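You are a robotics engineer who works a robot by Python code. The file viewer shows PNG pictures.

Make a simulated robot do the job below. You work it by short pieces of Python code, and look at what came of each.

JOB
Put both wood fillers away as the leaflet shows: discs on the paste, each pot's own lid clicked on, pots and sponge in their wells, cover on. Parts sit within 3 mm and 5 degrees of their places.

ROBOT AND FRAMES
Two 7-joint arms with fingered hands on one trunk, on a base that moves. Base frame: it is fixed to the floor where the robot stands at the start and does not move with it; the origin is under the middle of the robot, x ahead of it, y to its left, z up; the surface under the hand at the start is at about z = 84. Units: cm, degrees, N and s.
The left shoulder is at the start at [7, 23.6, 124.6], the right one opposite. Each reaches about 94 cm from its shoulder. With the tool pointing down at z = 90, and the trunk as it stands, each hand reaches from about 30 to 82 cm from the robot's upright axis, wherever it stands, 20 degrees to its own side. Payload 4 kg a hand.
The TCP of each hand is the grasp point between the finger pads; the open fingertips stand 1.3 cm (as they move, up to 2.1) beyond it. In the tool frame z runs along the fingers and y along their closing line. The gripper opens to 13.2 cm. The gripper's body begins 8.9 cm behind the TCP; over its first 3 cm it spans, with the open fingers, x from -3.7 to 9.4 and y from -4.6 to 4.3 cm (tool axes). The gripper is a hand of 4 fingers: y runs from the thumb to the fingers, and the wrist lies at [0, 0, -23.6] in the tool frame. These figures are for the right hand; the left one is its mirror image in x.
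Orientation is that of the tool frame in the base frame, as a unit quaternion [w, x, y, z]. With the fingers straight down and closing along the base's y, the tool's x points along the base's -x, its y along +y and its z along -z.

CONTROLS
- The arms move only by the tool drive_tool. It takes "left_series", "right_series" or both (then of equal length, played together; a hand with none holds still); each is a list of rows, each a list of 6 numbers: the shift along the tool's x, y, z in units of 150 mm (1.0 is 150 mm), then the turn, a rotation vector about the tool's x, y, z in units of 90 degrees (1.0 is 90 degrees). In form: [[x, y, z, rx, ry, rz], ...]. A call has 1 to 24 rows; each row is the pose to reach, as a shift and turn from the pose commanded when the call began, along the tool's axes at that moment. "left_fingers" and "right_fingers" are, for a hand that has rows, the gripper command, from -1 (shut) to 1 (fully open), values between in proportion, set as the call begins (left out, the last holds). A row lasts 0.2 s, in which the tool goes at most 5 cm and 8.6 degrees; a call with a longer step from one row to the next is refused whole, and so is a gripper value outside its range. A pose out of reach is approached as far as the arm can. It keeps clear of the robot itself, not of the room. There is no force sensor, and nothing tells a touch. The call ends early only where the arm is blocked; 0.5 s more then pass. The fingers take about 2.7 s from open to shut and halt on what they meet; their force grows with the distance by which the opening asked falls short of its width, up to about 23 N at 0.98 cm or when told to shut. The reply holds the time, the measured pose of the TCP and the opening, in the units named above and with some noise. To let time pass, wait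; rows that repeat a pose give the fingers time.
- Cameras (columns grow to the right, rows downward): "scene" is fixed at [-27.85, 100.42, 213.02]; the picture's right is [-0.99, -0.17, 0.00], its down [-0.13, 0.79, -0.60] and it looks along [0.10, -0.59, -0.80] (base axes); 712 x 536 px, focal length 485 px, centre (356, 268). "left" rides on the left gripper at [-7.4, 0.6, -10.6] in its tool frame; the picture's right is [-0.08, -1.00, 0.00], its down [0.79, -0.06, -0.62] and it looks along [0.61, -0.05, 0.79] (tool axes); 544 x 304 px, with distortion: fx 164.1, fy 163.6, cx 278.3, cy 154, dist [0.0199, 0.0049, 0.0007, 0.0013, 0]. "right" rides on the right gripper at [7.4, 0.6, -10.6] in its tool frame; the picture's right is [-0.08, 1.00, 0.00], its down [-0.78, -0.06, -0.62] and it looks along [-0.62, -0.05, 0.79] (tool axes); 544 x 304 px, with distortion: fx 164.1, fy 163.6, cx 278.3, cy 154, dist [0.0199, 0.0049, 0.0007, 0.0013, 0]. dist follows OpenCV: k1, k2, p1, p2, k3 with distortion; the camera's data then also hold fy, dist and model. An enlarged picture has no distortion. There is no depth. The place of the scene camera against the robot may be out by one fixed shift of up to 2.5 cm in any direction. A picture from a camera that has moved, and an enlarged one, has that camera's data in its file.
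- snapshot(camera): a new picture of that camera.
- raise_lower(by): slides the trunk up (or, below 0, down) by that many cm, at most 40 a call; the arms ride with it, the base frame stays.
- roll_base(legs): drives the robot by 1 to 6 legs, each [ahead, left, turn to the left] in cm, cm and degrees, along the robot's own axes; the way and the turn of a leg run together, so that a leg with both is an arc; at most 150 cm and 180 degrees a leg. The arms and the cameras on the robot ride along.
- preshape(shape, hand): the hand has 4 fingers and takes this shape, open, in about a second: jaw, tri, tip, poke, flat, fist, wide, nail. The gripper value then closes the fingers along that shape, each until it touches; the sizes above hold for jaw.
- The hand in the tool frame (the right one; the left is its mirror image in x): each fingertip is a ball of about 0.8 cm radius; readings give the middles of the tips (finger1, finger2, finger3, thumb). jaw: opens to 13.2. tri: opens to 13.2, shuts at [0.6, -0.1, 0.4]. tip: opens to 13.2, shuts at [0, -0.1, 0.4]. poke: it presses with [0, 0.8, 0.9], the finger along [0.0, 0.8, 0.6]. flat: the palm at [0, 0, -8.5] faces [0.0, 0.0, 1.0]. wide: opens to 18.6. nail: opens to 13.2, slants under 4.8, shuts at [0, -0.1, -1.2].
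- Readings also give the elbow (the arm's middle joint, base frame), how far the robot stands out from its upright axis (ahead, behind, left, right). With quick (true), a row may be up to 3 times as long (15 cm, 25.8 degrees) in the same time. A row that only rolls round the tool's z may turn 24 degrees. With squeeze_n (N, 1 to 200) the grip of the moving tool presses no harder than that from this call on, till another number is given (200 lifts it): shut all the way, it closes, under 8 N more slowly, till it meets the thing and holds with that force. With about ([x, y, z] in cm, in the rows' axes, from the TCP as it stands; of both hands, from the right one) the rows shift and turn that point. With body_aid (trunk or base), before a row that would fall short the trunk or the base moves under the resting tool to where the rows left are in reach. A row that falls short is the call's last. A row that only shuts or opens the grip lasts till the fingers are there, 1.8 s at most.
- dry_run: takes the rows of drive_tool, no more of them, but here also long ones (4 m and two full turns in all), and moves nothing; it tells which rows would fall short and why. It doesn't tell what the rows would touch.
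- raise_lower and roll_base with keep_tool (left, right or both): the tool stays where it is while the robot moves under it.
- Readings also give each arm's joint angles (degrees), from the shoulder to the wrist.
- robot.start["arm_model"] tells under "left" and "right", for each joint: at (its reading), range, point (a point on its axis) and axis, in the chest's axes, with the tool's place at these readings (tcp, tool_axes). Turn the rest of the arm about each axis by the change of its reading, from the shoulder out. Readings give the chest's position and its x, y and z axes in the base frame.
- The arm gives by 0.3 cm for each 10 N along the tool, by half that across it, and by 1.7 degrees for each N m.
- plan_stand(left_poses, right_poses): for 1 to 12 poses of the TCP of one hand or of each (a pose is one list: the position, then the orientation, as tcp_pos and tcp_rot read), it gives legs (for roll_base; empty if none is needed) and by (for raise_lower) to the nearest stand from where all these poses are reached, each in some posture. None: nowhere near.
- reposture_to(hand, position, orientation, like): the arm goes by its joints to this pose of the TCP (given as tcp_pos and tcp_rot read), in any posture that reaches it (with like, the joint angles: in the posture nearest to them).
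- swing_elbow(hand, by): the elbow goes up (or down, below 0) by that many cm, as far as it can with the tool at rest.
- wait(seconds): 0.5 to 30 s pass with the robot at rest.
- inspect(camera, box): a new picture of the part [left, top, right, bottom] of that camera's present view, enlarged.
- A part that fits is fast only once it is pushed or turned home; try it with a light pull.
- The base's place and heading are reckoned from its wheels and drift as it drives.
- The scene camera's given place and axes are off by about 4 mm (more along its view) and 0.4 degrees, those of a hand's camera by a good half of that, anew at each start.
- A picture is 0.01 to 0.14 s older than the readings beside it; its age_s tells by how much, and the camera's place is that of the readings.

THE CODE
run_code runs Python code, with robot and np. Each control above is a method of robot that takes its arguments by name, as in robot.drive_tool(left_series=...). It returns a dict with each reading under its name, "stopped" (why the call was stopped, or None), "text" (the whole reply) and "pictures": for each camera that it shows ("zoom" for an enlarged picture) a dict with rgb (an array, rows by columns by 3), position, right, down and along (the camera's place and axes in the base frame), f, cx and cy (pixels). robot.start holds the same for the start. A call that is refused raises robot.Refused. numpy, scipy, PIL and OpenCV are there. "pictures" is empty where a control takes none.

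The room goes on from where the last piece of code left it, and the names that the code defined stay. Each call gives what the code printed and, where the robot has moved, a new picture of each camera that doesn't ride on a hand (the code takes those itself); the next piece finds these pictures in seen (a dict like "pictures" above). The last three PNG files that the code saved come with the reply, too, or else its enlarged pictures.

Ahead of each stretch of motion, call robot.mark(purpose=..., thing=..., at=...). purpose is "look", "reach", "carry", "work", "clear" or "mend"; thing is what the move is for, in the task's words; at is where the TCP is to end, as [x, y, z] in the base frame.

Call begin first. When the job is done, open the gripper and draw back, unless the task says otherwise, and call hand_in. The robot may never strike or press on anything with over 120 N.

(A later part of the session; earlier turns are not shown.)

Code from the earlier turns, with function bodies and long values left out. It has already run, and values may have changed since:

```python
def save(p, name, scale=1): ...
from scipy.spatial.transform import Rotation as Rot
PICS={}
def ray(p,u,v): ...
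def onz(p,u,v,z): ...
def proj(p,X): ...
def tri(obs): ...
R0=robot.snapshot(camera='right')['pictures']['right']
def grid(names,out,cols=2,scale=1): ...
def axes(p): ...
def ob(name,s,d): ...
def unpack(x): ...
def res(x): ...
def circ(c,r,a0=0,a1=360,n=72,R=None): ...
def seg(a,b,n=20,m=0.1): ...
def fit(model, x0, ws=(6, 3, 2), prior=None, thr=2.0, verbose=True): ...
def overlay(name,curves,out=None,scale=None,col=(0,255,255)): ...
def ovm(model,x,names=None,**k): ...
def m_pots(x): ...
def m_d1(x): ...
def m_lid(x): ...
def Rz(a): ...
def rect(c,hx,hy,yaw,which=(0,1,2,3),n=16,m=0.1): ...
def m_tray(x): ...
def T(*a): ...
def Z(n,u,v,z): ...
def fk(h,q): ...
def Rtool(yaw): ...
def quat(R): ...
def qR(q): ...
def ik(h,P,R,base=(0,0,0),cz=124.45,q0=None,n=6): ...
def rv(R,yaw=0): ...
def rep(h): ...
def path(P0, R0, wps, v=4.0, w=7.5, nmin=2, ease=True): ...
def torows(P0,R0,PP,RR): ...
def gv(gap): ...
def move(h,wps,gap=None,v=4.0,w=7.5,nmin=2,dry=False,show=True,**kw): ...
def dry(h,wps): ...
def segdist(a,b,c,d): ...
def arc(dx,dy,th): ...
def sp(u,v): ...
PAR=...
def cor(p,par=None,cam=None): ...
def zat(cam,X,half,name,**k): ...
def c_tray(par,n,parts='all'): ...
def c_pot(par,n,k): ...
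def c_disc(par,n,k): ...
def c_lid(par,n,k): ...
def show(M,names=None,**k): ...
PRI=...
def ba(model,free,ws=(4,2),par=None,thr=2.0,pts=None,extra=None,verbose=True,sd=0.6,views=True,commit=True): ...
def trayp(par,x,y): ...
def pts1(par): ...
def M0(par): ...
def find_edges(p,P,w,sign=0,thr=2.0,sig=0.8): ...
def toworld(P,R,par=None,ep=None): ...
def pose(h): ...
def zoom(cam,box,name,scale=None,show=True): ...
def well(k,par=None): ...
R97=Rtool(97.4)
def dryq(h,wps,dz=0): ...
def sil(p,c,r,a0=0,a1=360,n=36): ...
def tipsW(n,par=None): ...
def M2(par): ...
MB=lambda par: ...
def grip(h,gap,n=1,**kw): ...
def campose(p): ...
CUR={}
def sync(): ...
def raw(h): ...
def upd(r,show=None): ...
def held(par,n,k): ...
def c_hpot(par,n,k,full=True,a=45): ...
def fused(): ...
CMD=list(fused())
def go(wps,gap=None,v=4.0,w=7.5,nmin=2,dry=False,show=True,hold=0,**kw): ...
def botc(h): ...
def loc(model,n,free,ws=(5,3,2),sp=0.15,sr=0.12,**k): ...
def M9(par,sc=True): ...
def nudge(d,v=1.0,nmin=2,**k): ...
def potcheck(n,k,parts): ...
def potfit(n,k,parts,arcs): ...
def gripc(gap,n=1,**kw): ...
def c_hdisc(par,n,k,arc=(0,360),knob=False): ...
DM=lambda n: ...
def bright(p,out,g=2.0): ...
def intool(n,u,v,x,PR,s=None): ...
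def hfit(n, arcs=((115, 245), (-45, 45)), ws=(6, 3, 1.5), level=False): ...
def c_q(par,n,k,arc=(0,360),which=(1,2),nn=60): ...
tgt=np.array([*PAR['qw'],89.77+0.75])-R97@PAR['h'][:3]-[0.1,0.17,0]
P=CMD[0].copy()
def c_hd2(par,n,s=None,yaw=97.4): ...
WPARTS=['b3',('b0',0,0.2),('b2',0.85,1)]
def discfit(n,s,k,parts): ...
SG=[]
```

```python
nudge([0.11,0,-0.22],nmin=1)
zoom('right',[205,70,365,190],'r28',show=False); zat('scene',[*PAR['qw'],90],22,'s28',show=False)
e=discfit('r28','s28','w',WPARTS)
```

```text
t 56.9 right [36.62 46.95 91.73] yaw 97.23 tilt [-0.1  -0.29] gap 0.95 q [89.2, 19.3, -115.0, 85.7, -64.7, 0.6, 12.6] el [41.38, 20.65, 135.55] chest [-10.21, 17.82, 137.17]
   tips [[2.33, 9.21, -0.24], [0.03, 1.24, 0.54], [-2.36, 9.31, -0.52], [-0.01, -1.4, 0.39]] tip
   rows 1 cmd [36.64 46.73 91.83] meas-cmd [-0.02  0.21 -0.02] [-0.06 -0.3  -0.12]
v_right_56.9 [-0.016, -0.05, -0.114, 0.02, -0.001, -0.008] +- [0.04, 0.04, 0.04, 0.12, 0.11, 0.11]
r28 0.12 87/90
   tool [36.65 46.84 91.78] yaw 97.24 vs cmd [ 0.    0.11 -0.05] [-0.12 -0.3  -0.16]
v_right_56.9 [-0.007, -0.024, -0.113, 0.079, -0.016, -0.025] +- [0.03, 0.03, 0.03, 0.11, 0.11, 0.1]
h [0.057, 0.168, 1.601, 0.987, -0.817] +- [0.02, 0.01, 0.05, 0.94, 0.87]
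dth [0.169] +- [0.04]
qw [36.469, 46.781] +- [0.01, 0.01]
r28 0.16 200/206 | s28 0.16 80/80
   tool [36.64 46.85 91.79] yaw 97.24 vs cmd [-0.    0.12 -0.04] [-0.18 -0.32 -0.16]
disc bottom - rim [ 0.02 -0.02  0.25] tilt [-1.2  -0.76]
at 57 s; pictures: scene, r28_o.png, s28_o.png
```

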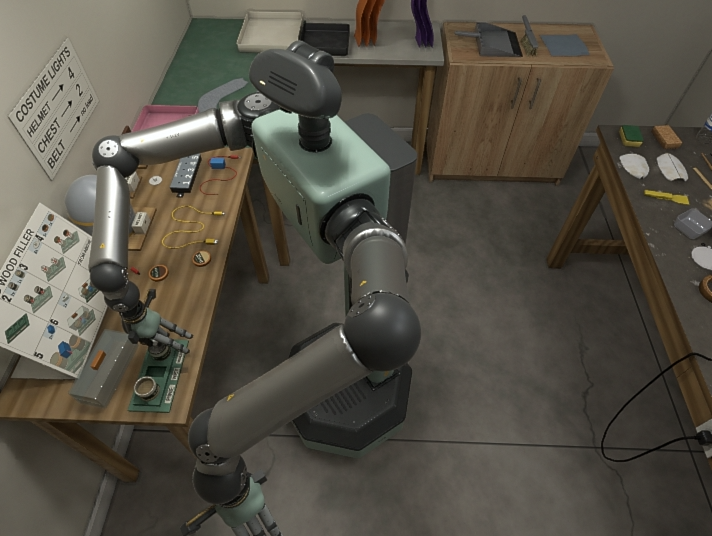

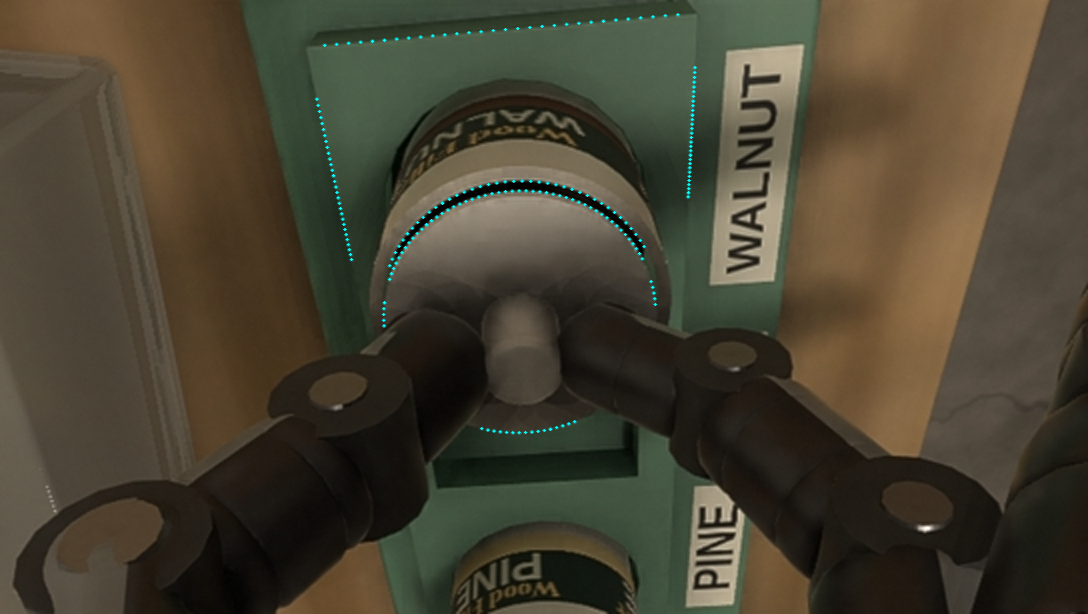

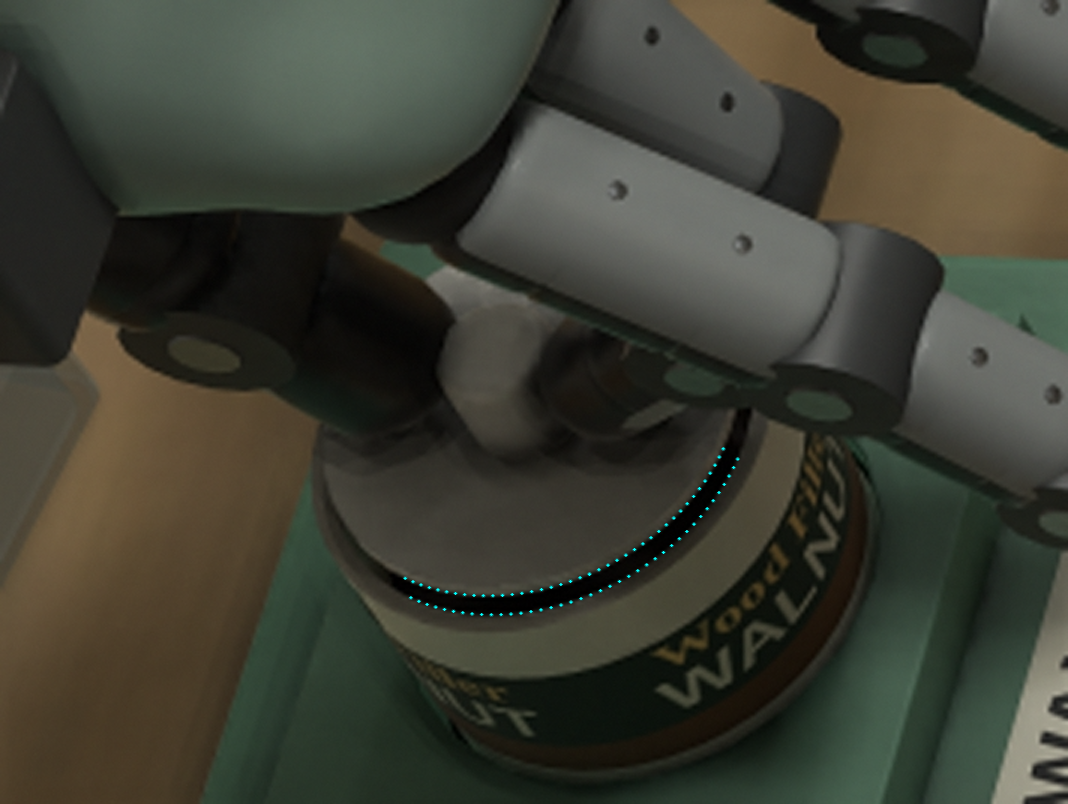

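```python
nudge([-0.03,0.02,-1.15],v=0.35)
bright(zoom('right',[215,80,355,180],'r29',show=False),'a.png',1.6); bright(zat('scene',[*PAR['qw'],90],22,'s29',show=False),'b.png',1.6)
loc(lambda par:c_tray(par,'r29',[('b0',0.02,0.15),('b2',0.88,1),'b3']),'r29',[],ws=(4,3))
show(c_hdisc(PAR,'r29','h',knob=True)+c_q(PAR,'r29','w'))
```

```text
t 58.1 right [36.55 46.96 90.61] yaw 97.30 tilt [-0.13 -0.3 ] gap 0.95 q [87.9, 18.7, -115.5, 84.2, -63.8, 0.2, 11.8] el [41.07, 20.91, 134.86] chest [-10.21, 17.83, 137.17]
   tips [[2.33, 9.21, -0.24], [0.03, 1.24, 0.54], [-2.36, 9.31, -0.52], [-0.01, -1.4, 0.39]] tip
   rows 5 cmd [36.61 46.75 90.68] meas-cmd [ 0.05  0.22 -0.01] [-0.08 -0.31 -0.07]
v_right_58.1 [-0.014, 0.003, -0.002, -0.0, -0.002, -0.001] +- [0.06, 0.15, 0.15, 0.12, 0.12, 0.12]
r29 0.16 2/90
   tool [36.56 46.96 90.61] yaw 97.30 vs cmd [-0.05  0.22 -0.06] [-0.13 -0.31 -0.1 ]
at 58 s; pictures: scene, a.png, b.png, r29_o.png
```

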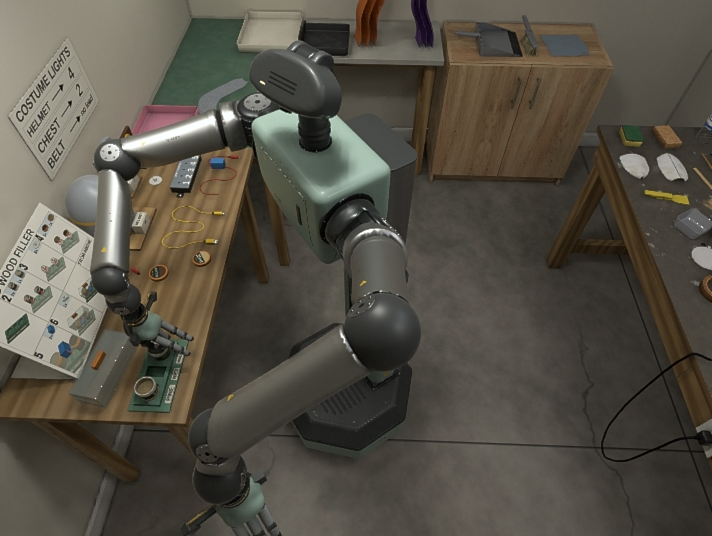

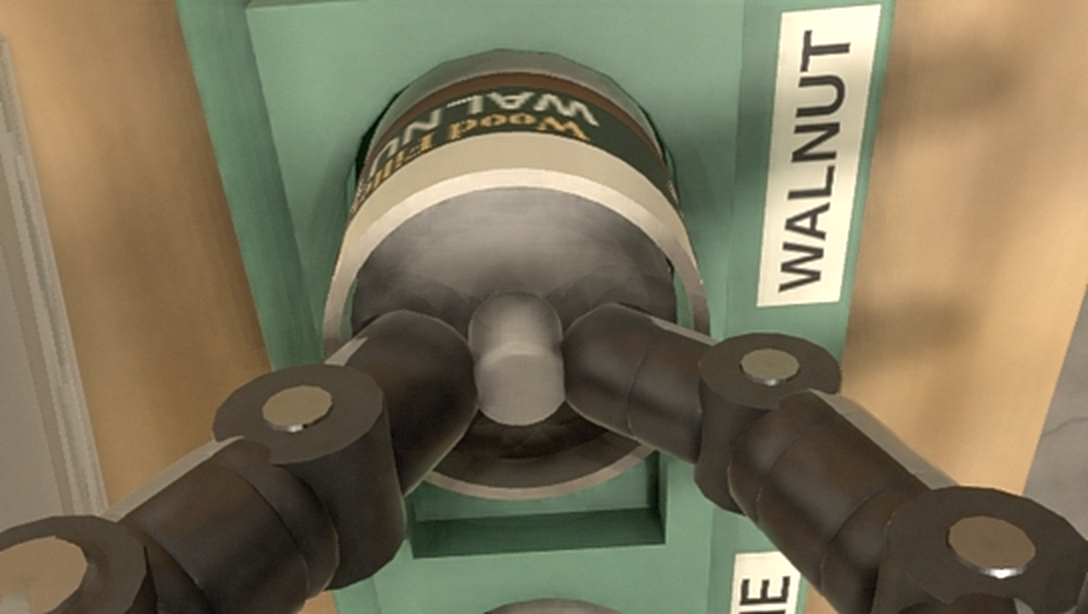

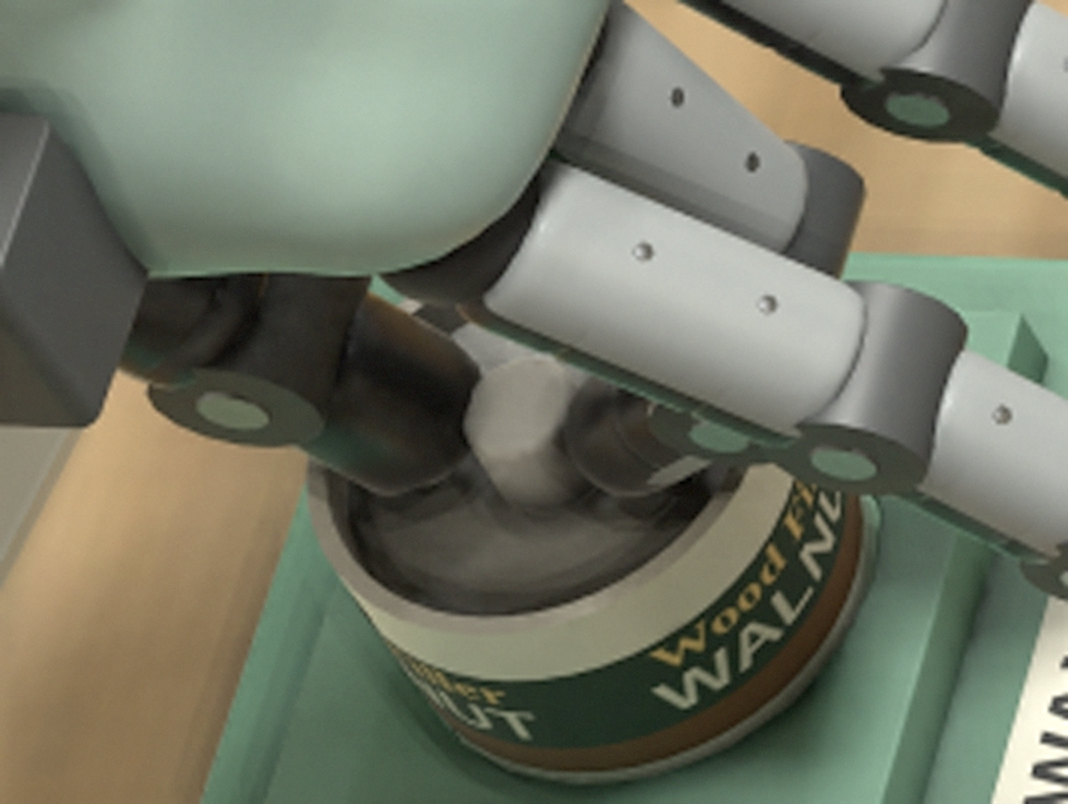

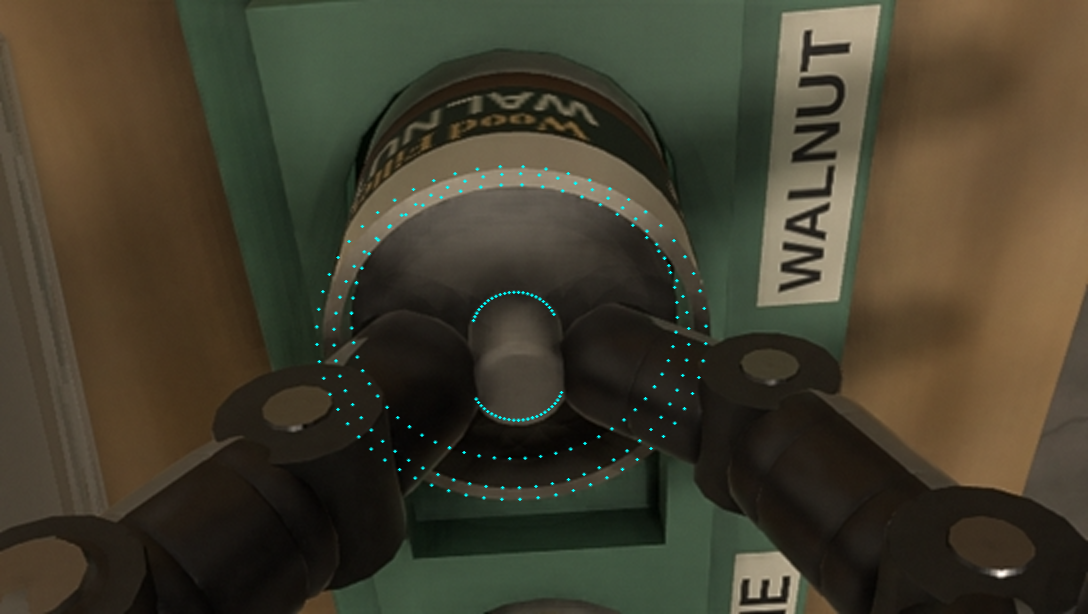

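```python
robot.mark(purpose='clear',thing='disc',at=[float(CMD[0][0]),float(CMD[0][1]),94.0])
gripc(1.5)
nudge([0,0,3.3],v=1.5)
zoom('right',[215,40,355,150],'r30',show=False); bright(zat('scene',[*PAR['qw'],90],22,'s30',show=False),'b.png',1.6)
loc(lambda par:c_q(par,'r30','w'),'r30',[],ws=(6,3,2))
PAR['dw']=np.array([*PAR['qw'],89.77-2.2+0.18,0,0])
def c_din(par,n,k,arc=(20,170)):
    a=par['d'+k]; R=Rot.from_rotvec(np.radians([a[3],a[4],0])).as_matrix()
    return [(n,circ(a[:3],par['ddim'][1],*arc,40,R=R),0),(n,circ(a[:3]+R[:,2]*par['knob'][0],0.58,n=24,R=R),0)]
show(c_din(PAR,'r30','w')+c_q(PAR,'r30','w'))
```

```text
t 59.4 right [36.55 46.95 90.65] yaw 97.29 tilt [-0.1  -0.32] gap 1.38 q [88.0, 18.7, -115.5, 84.2, -63.8, 0.2, 11.8] el [41.08, 20.94, 134.89] chest [-10.22, 17.82, 137.17]
   tips [[2.33, 9.09, -0.28], [-0.04, 1.62, 0.56], [-2.36, 9.31, -0.52], [0.05, -1.54, 0.24]] tip
t 60.8 right [36.64 46.93 93.88] yaw 97.31 tilt [-0.02 -0.26] gap 1.51 q [90.9, 20.1, -113.6, 87.4, -66.8, 1.4, 13.3] el [41.79, 20.43, 136.55] chest [-10.2, 17.81, 137.17]
   tips [[2.34, 9.81, -0.84], [-0.04, 1.62, 0.56], [-2.24, 10.27, -1.21], [0.0, -1.75, 0.26]] tip
   rows 4 cmd [36.61 46.75 93.98] meas-cmd [ 0.07  0.05 -0.13] [-0.   -0.28 -0.07]
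v_right_60.8 [0.07, -0.04, -0.083, 0.014, 0.014, 0.003] +- [0.03, 0.04, 0.04, 0.12, 0.12, 0.12]
r30 0.07 95/120
   tool [36.57 46.84 93.91] yaw 97.31 vs cmd [-0.04  0.1  -0.06] [-0.03 -0.25 -0.09]
at 61 s; pictures: scene, b.png, r30_o.png
```

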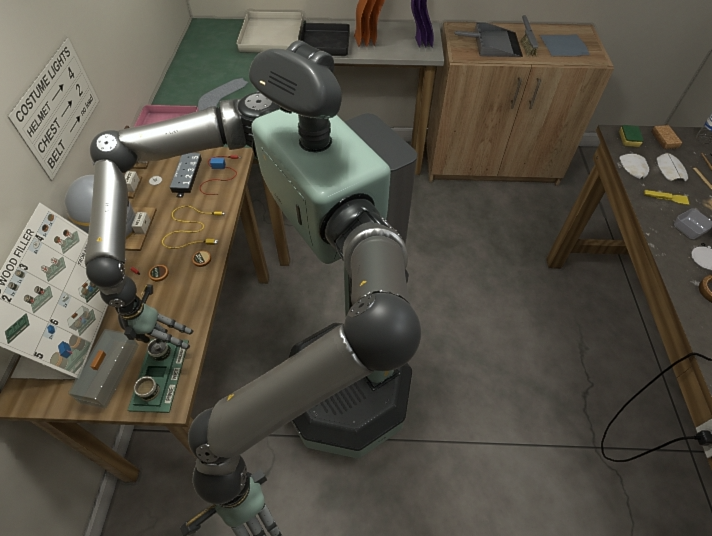

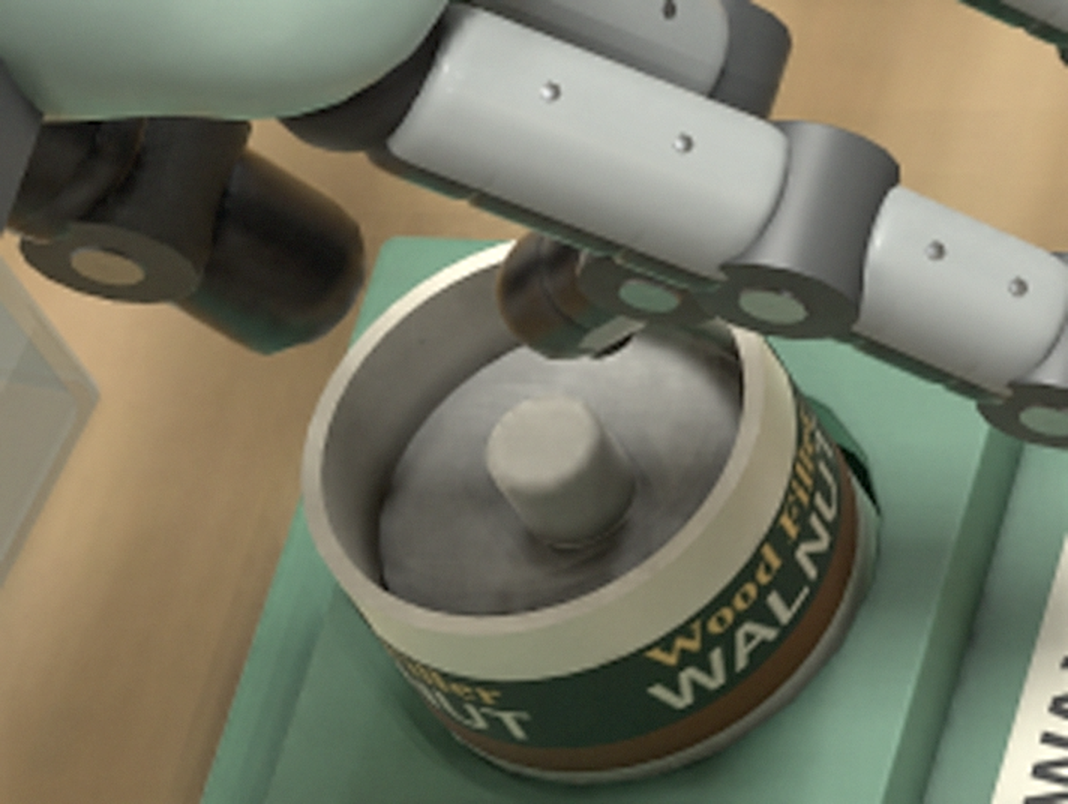

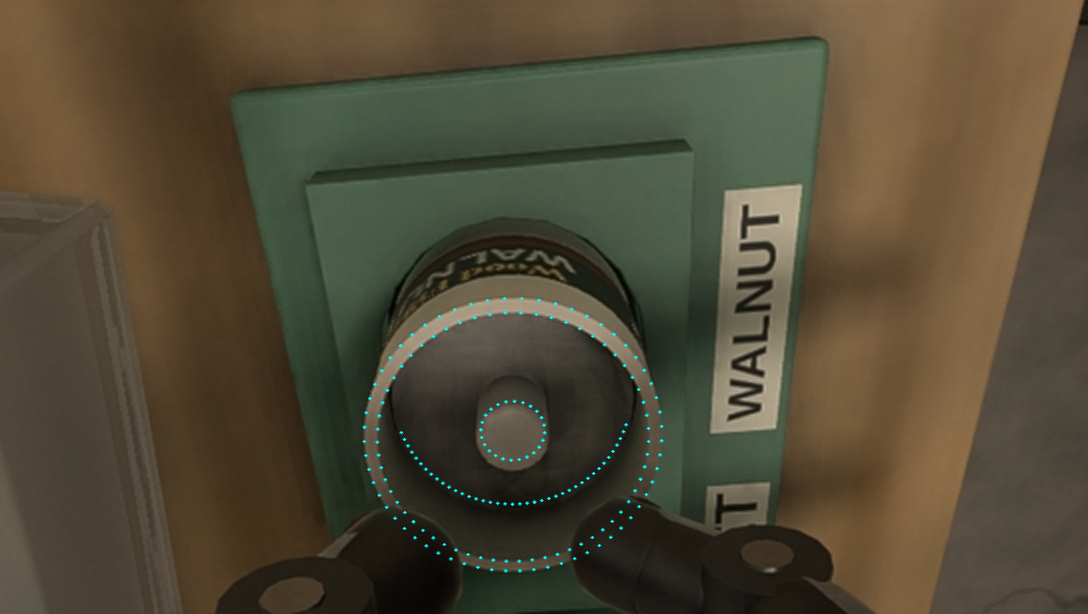

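```python
print('knob top',T(('s30',541,449),('r30',513,440)),'pot',PAR['qw'],PAR['qz'])
ba(lambda par:c_q(par,'s30','w',(0,180)),['qw'],ws=(4,2),views=False)
loc(lambda par:c_q(par,'r30','w'),'r30',[],ws=(3,2))
print('knob top',T(('s30',541,449),('r30',513,440)))
bright(zoom('right',[240,85,310,140],'r30b',show=False),'a.png',2.5)
zat('scene',[*PAR['qp'],88.5],22,'s30p',show=False)
PAR['pz']=np.array([87.6]); ba(lambda par:[('s30p',circ([*par['qp'],par['pz'][0]],par['potdim'][2],-95,5,40),0)],['pz'],ws=(6,3),views=False,thr=1)
overlay('s30p',[circ([*PAR['qp'],PAR['pz'][0]],PAR['potdim'][2],-95,5,40)]+[m[1] for m in c_q(PAR,'s30p','p')])
show(c_din(PAR,'s30','w',(-100,10))+c_q(PAR,'s30','w'))
```

```text
knob top (array([36.52, 46.85, 89.4 ]), [np.float64(0.06503837432245645), np.float64(0.06503837432246651)]) pot [36.47 46.78] [89.77]
qw [36.565, 46.825] +- [0.0, 0.0]
s30 0.15 107/120
v_right_60.8 [-0.023, -0.011, -0.06, 0.008, -0.003, 0.0] +- [0.03, 0.04, 0.04, 0.12, 0.12, 0.12]
r30 0.07 95/120
   tool [36.67 46.89 93.92] yaw 97.30 vs cmd [ 0.05  0.14 -0.06] [-0.03 -0.26 -0.1 ]
knob top (array([36.57, 46.86, 89.39]), [np.float64(0.013789755286255811), np.float64(0.013789755286250139)])
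pz [87.775] +- [0.01]
s30p 0.26 39/40
at 61 s; pictures: a.png, s30p_o.png, s30_o.png
```

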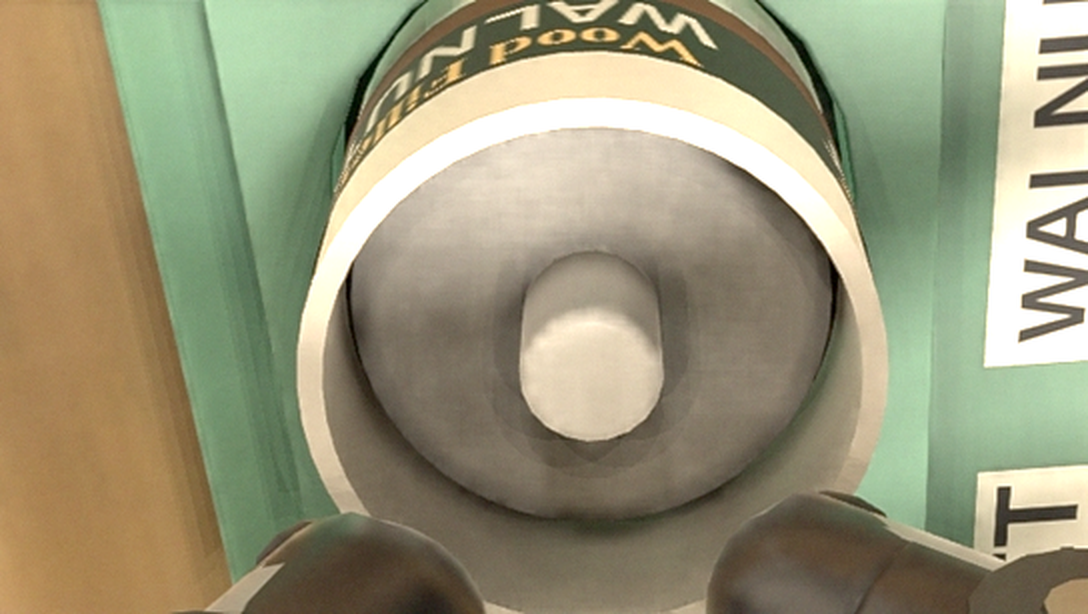

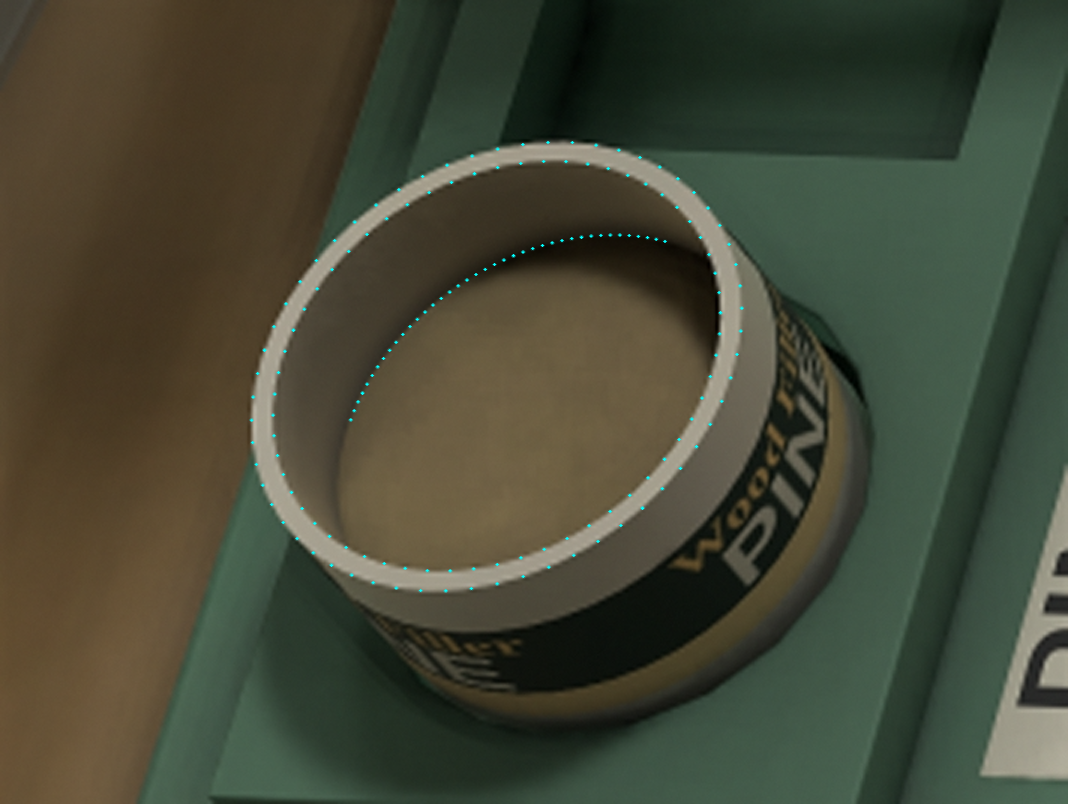

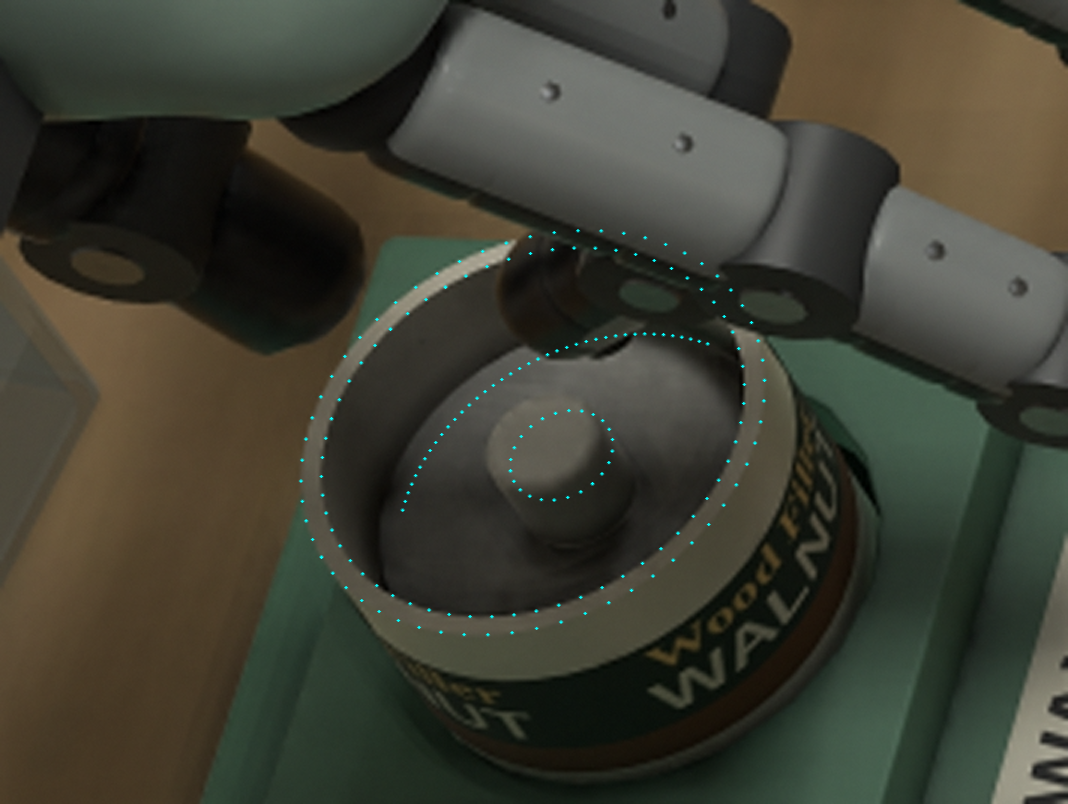

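```python
p=zoom('scene',[60,125,230,255],'s31',show=False)
g=[seg((x,-45,84),(x,15,84),61,0) for x in(50,60,70,80)]+[seg((45,y,84),(90,y,84),46,0) for y in(-40,-30,-20,-10,0,10)]
overlay('s31',g)
PICS['R0']=dict(R0,cam='right',epoch=0,view='right0'); overlay('R0',g)
```

```text
at 61 s; pictures: s31_o.png, R0_o.png
```

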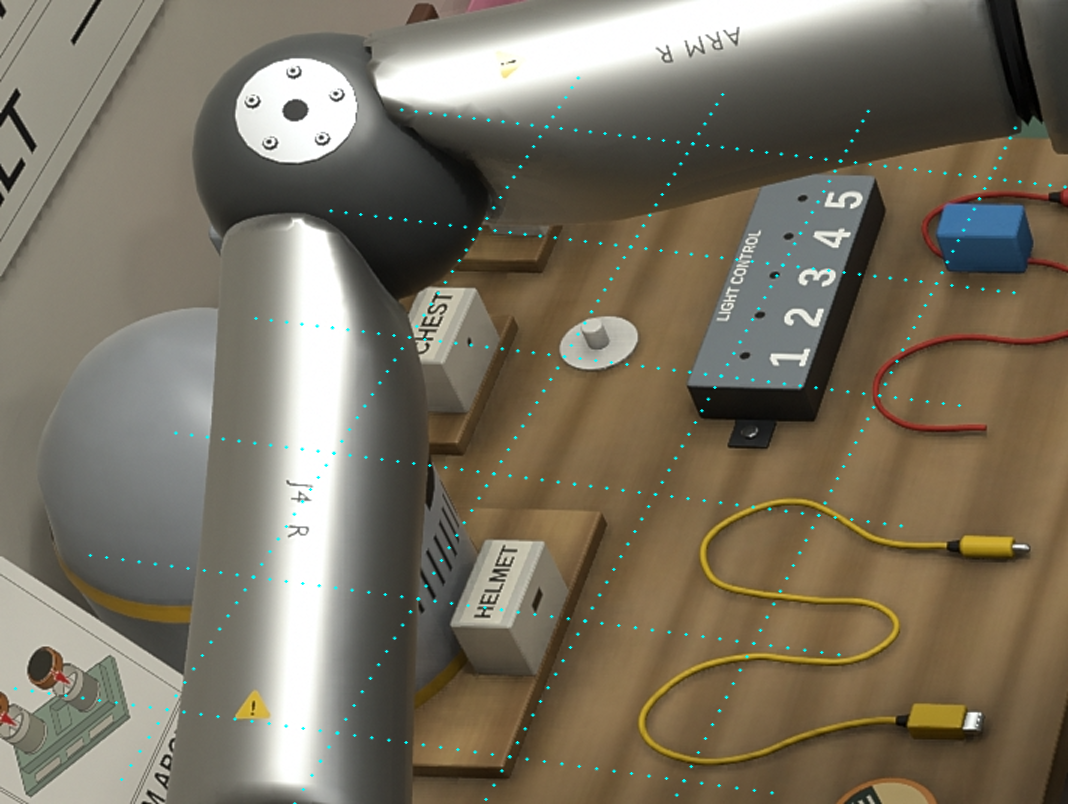

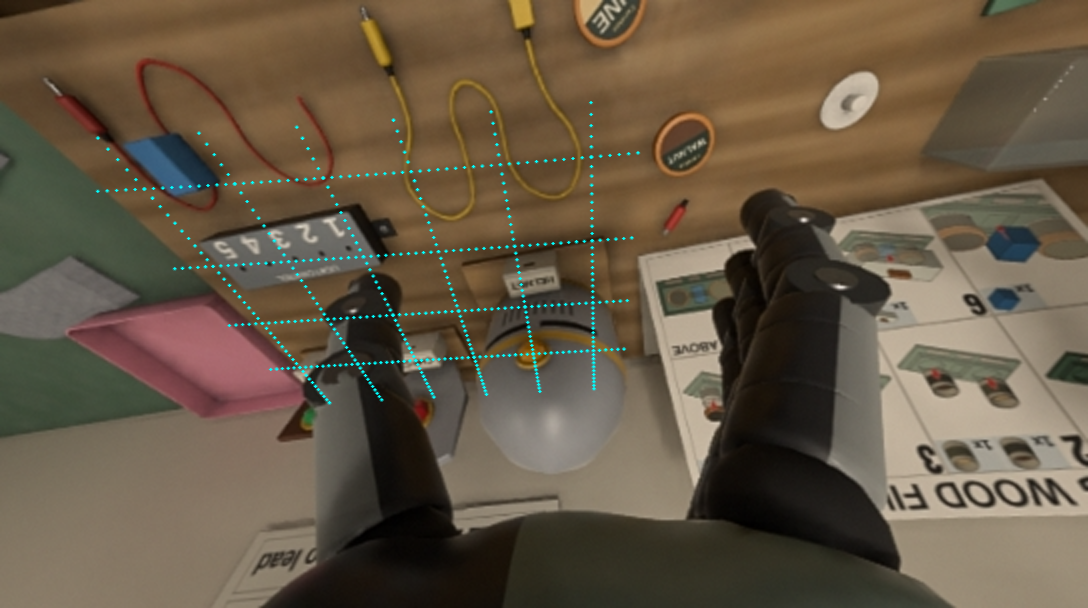

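```python
R20=Rtool(20)
c=np.array([*PAR['d2'],88.6])-R20@np.array([0.1,0.17,0])
wps=[((46,16,95),Rtool(72)),((56,-11,94.5),Rtool(38)),((64.5,-20,92.5),Rtool(23)),(c,R20)]
go(wps,v=4.25,dry=True); dryq('right',wps+[(c-[0,0,3],R20)])
```

```text
20 every row is in reach
   every row is in reach
at 61 s; pictures: scene
```

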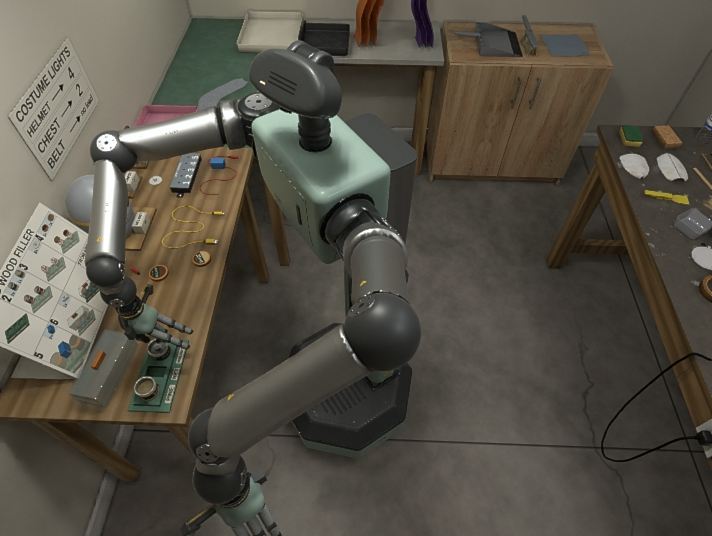

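```python
robot.mark(purpose='reach',thing='second disc',at=[float(c[0]),float(c[1]),85.8])
go(wps,v=4.25,gap=2.3,squeeze_n=8)
zoom('right',[200,50,370,180],'r32',show=False); save(CUR['p'],'r.png',2)
show(c_disc(PAR,'r32','d2')); zoom('scene',[100,130,200,215],'s32')
```

```text
t 66.0 right [ 68.21 -21.51  88.72] yaw 19.70 tilt [-0.27 -0.24] gap 2.23 q [70.7, 72.2, -126.8, 32.2, -47.1, 39.2, 1.5] el [40.81, -11.25, 131.36] chest [-10.1, 17.59, 137.28]
   tips [[2.3, 10.3, -1.16], [0.08, 1.99, 0.57], [-2.24, 10.27, -1.21], [0.01, -2.15, 0.35]] tip
   rows 20 cmd [ 68.45 -21.44  88.6 ] meas-cmd [-0.22 -0.12  0.21] [-0.28 -0.22 -0.28]
at 66 s; pictures: scene, r.png, r32_o.png, s32.png
```

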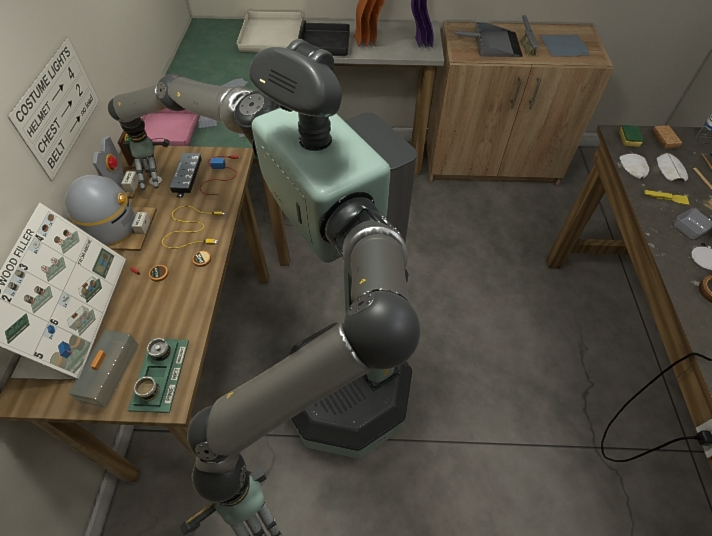

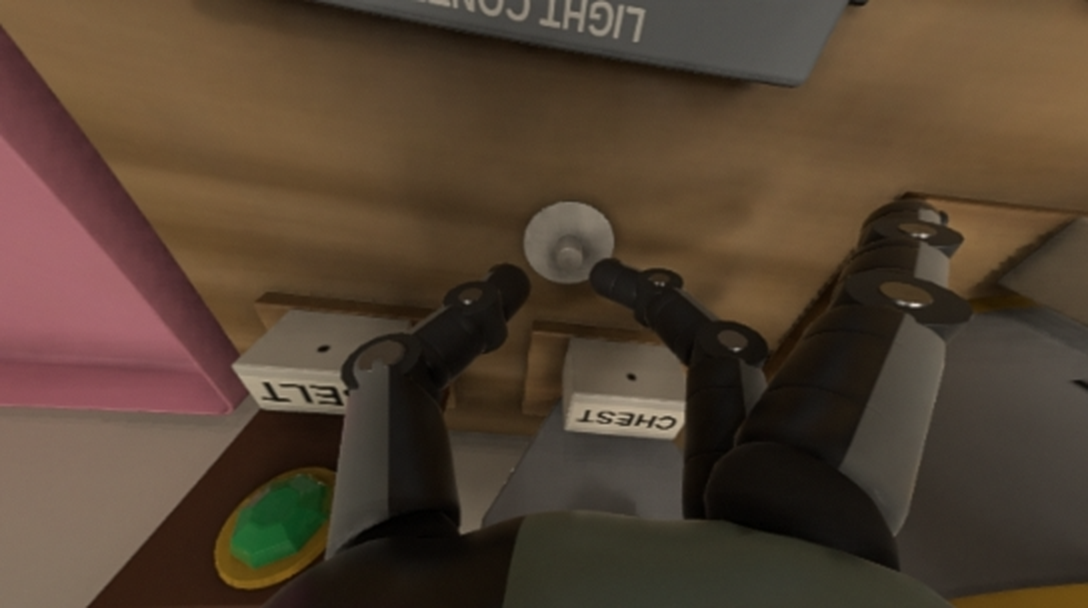

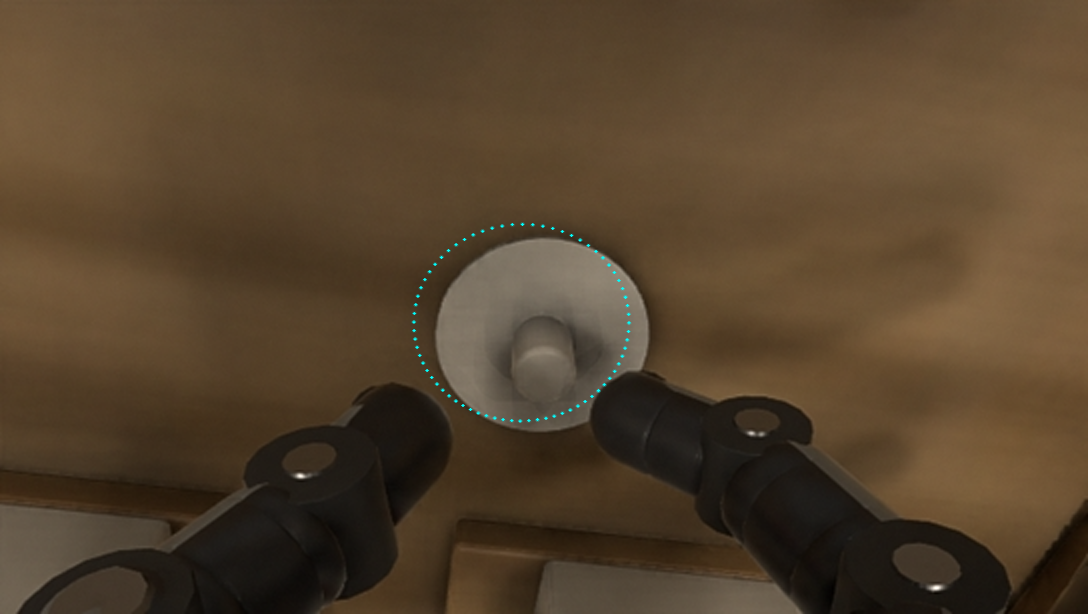

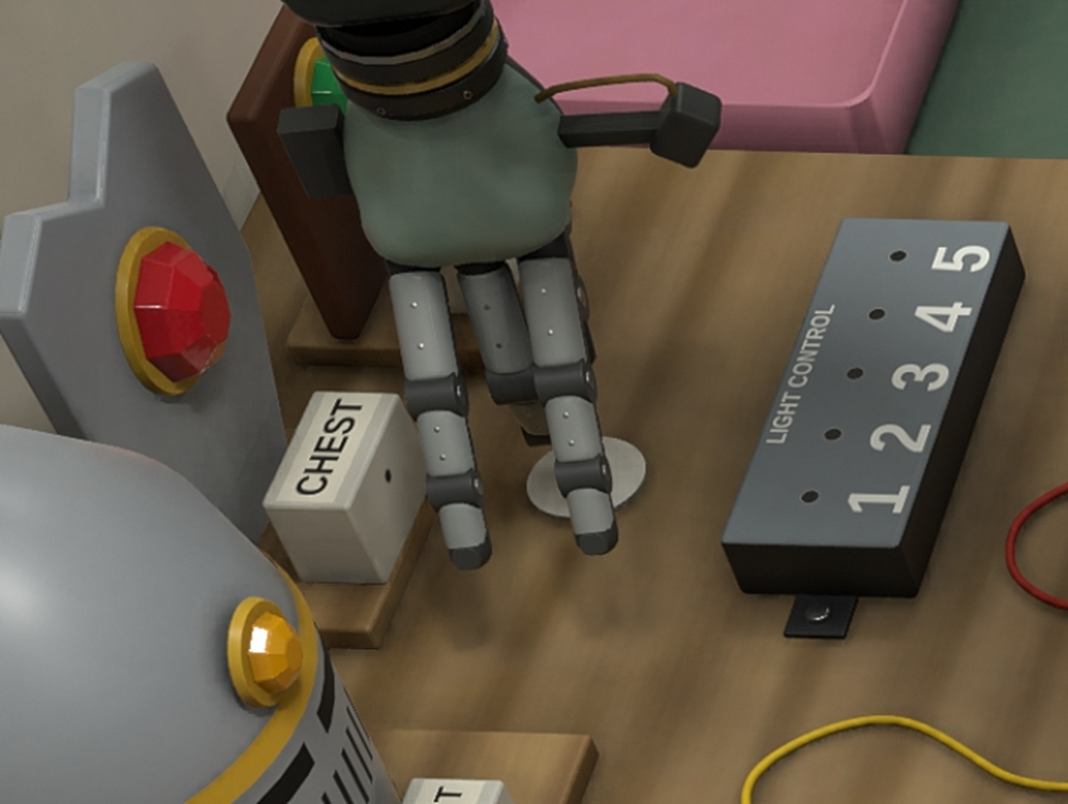

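```python
PAR['h']=np.array([-0.5,0.7,4.7,0,0])
hfit('r32',arcs=((0,30),(70,360)),ws=(8,5,2,1.5),level=True); show(c_hdisc(PAR,'r32','h',knob=True))
P,R=held(PAR,'r32',None); c,_=held(PAR,'r32','h'); print(c)
HD=np.array([0.1,0.12,1.6])
d=R@(PAR['h'][:3]-HD); print(d)
```

```text
h [-0.44, 0.604, 4.493, -0.334, 0.128] +- [0.03, 0.01, 0.05, 0.1, 0.1]
r32 0.06 114/120
[ 68.44 -20.82  84.23]
[ 0.36  0.62 -2.89]
at 66 s; pictures: r32_o.png
```

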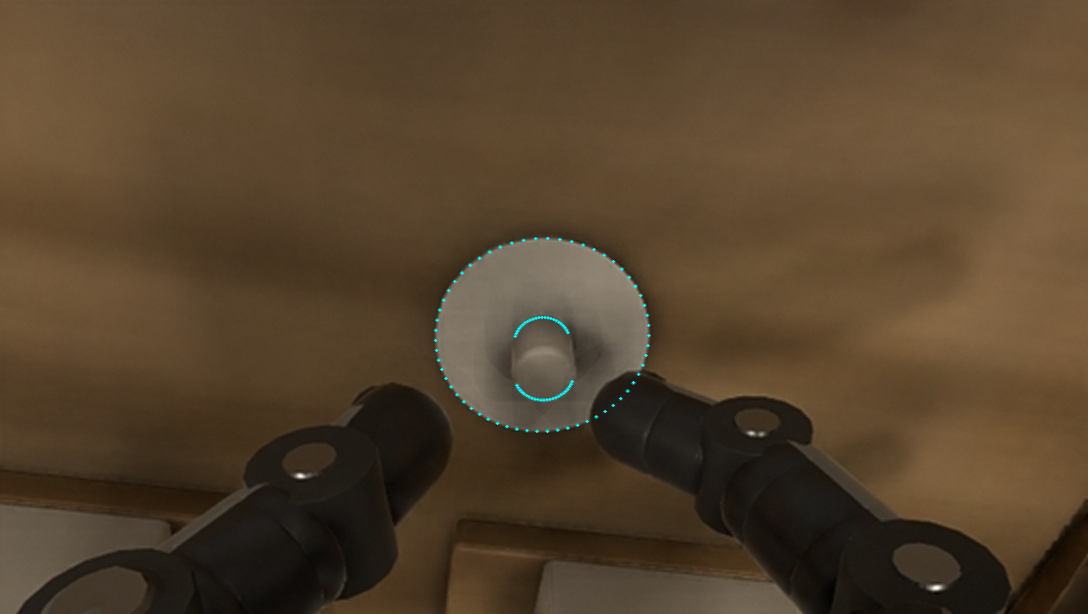

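```python
P=CMD[0].copy()
go([(P+d*[0.9,0.9,0.4],None),(P+d,None)],v=1.0)
zoom('right',[215,80,355,180],'r33',show=False)
PAR['h']=np.array([*HD,-0.3,0.1])
hfit('r33',ws=(6,3,1.5),level=True); show(c_hdisc(PAR,'r33','h',knob=True))
```

```text
t 68.0 right [ 68.44 -20.88  85.89] yaw 19.65 tilt [-0.23 -0.18] gap 2.23 q [62.4, 67.5, -125.8, 26.3, -40.4, 43.9, 7.2] el [41.03, -9.61, 128.55] chest [-10.09, 17.6, 137.28]
   tips [[2.3, 10.3, -1.16], [0.08, 1.99, 0.57], [-2.24, 10.27, -1.21], [0.01, -2.15, 0.35]] tip
   rows 4 cmd [ 68.81 -20.82  85.71] meas-cmd [-0.27 -0.06  0.25] [-0.26 -0.18 -0.31]
h [0.092, 0.072, 1.65, -0.278, 0.097] +- [0.01, 0.01, 0.03, 0.1, 0.1]
r33 0.07 119/120
at 68 s; pictures: scene, r33_o.png
```

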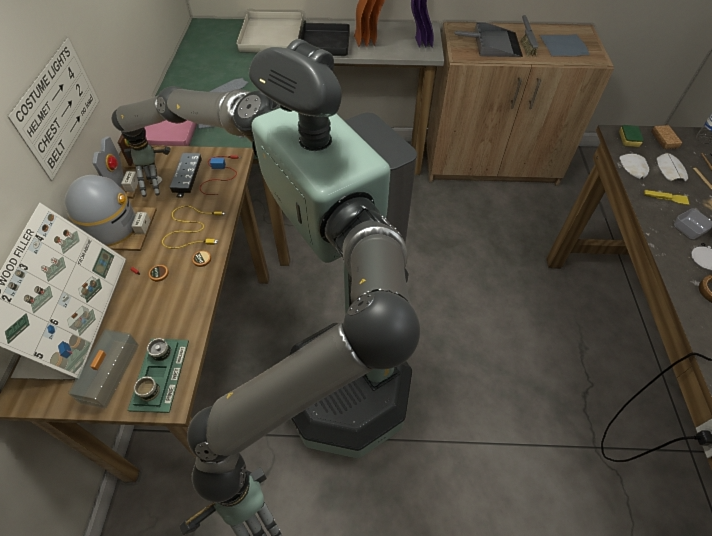

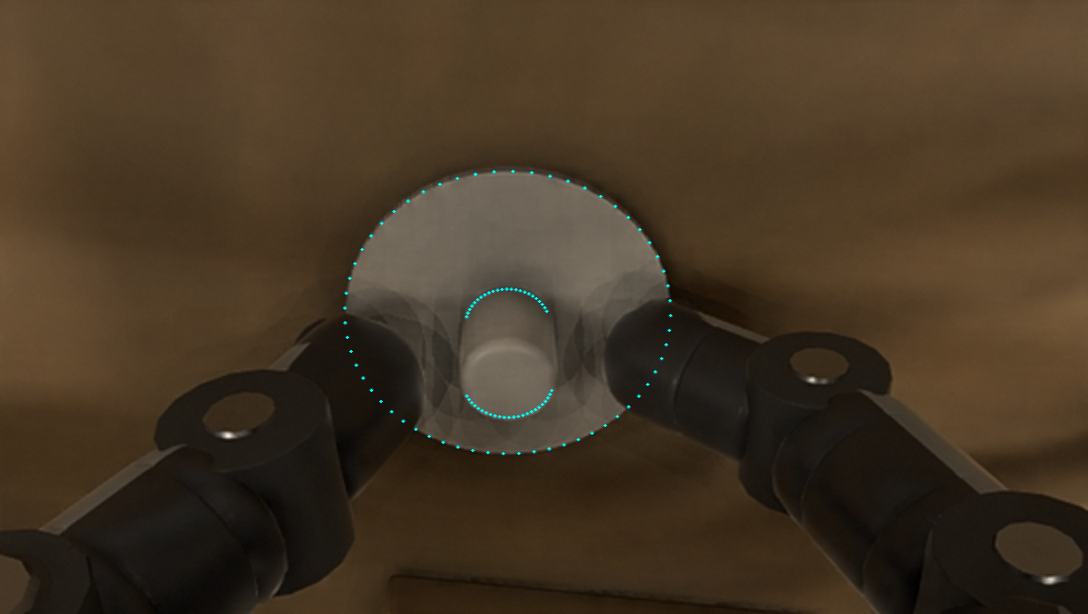

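```python
nudge([0,0,-0.05],nmin=1,hold=5,gap=0.75,squeeze_n=2.5)
zoom('right',[215,80,355,180],'r34',show=False)
hfit('r34',ws=(5,2,1.5)); show(c_hdisc(PAR,'r34','h',knob=True))
zat('scene',[*well('s')[:2],88.5],42,'s34',show=False)
ba(lambda par:c_q(par,'s34','w')+c_q(par,'s34','p'),['qw','qp'],ws=(3,2),views=False); show(c_q(PAR,'s34','w')+c_q(PAR,'s34','p'))
```

```text
t 70.1 right [ 68.54 -20.96  85.83] yaw 19.68 tilt [-0.35 -0.13] gap 1.19 q [62.2, 67.5, -125.8, 26.3, -40.3, 43.9, 7.3] el [41.18, -9.6, 128.3] chest [-10.07, 17.61, 137.28]
   tips [[2.34, 9.3, -0.39], [0.01, 1.12, 0.56], [-2.4, 9.38, -0.46], [-0.08, -1.61, 0.27]] tip
   rows 6 cmd [ 68.81 -20.82  85.66] meas-cmd [-0.22 -0.08  0.23] [-0.34 -0.14 -0.29]
h [0.062, 0.052, 1.491, -0.766, -0.049] +- [0.04, 0.01, 0.08, 0.69, 0.74]
r34 0.08 105/120
qw [36.564, 46.826] +- [0.01, 0.01]
qp [35.144, 58.26] +- [0.01, 0.01]
s34 0.06 240/240
at 70 s; pictures: scene, r34_o.png, s34_o.png
```

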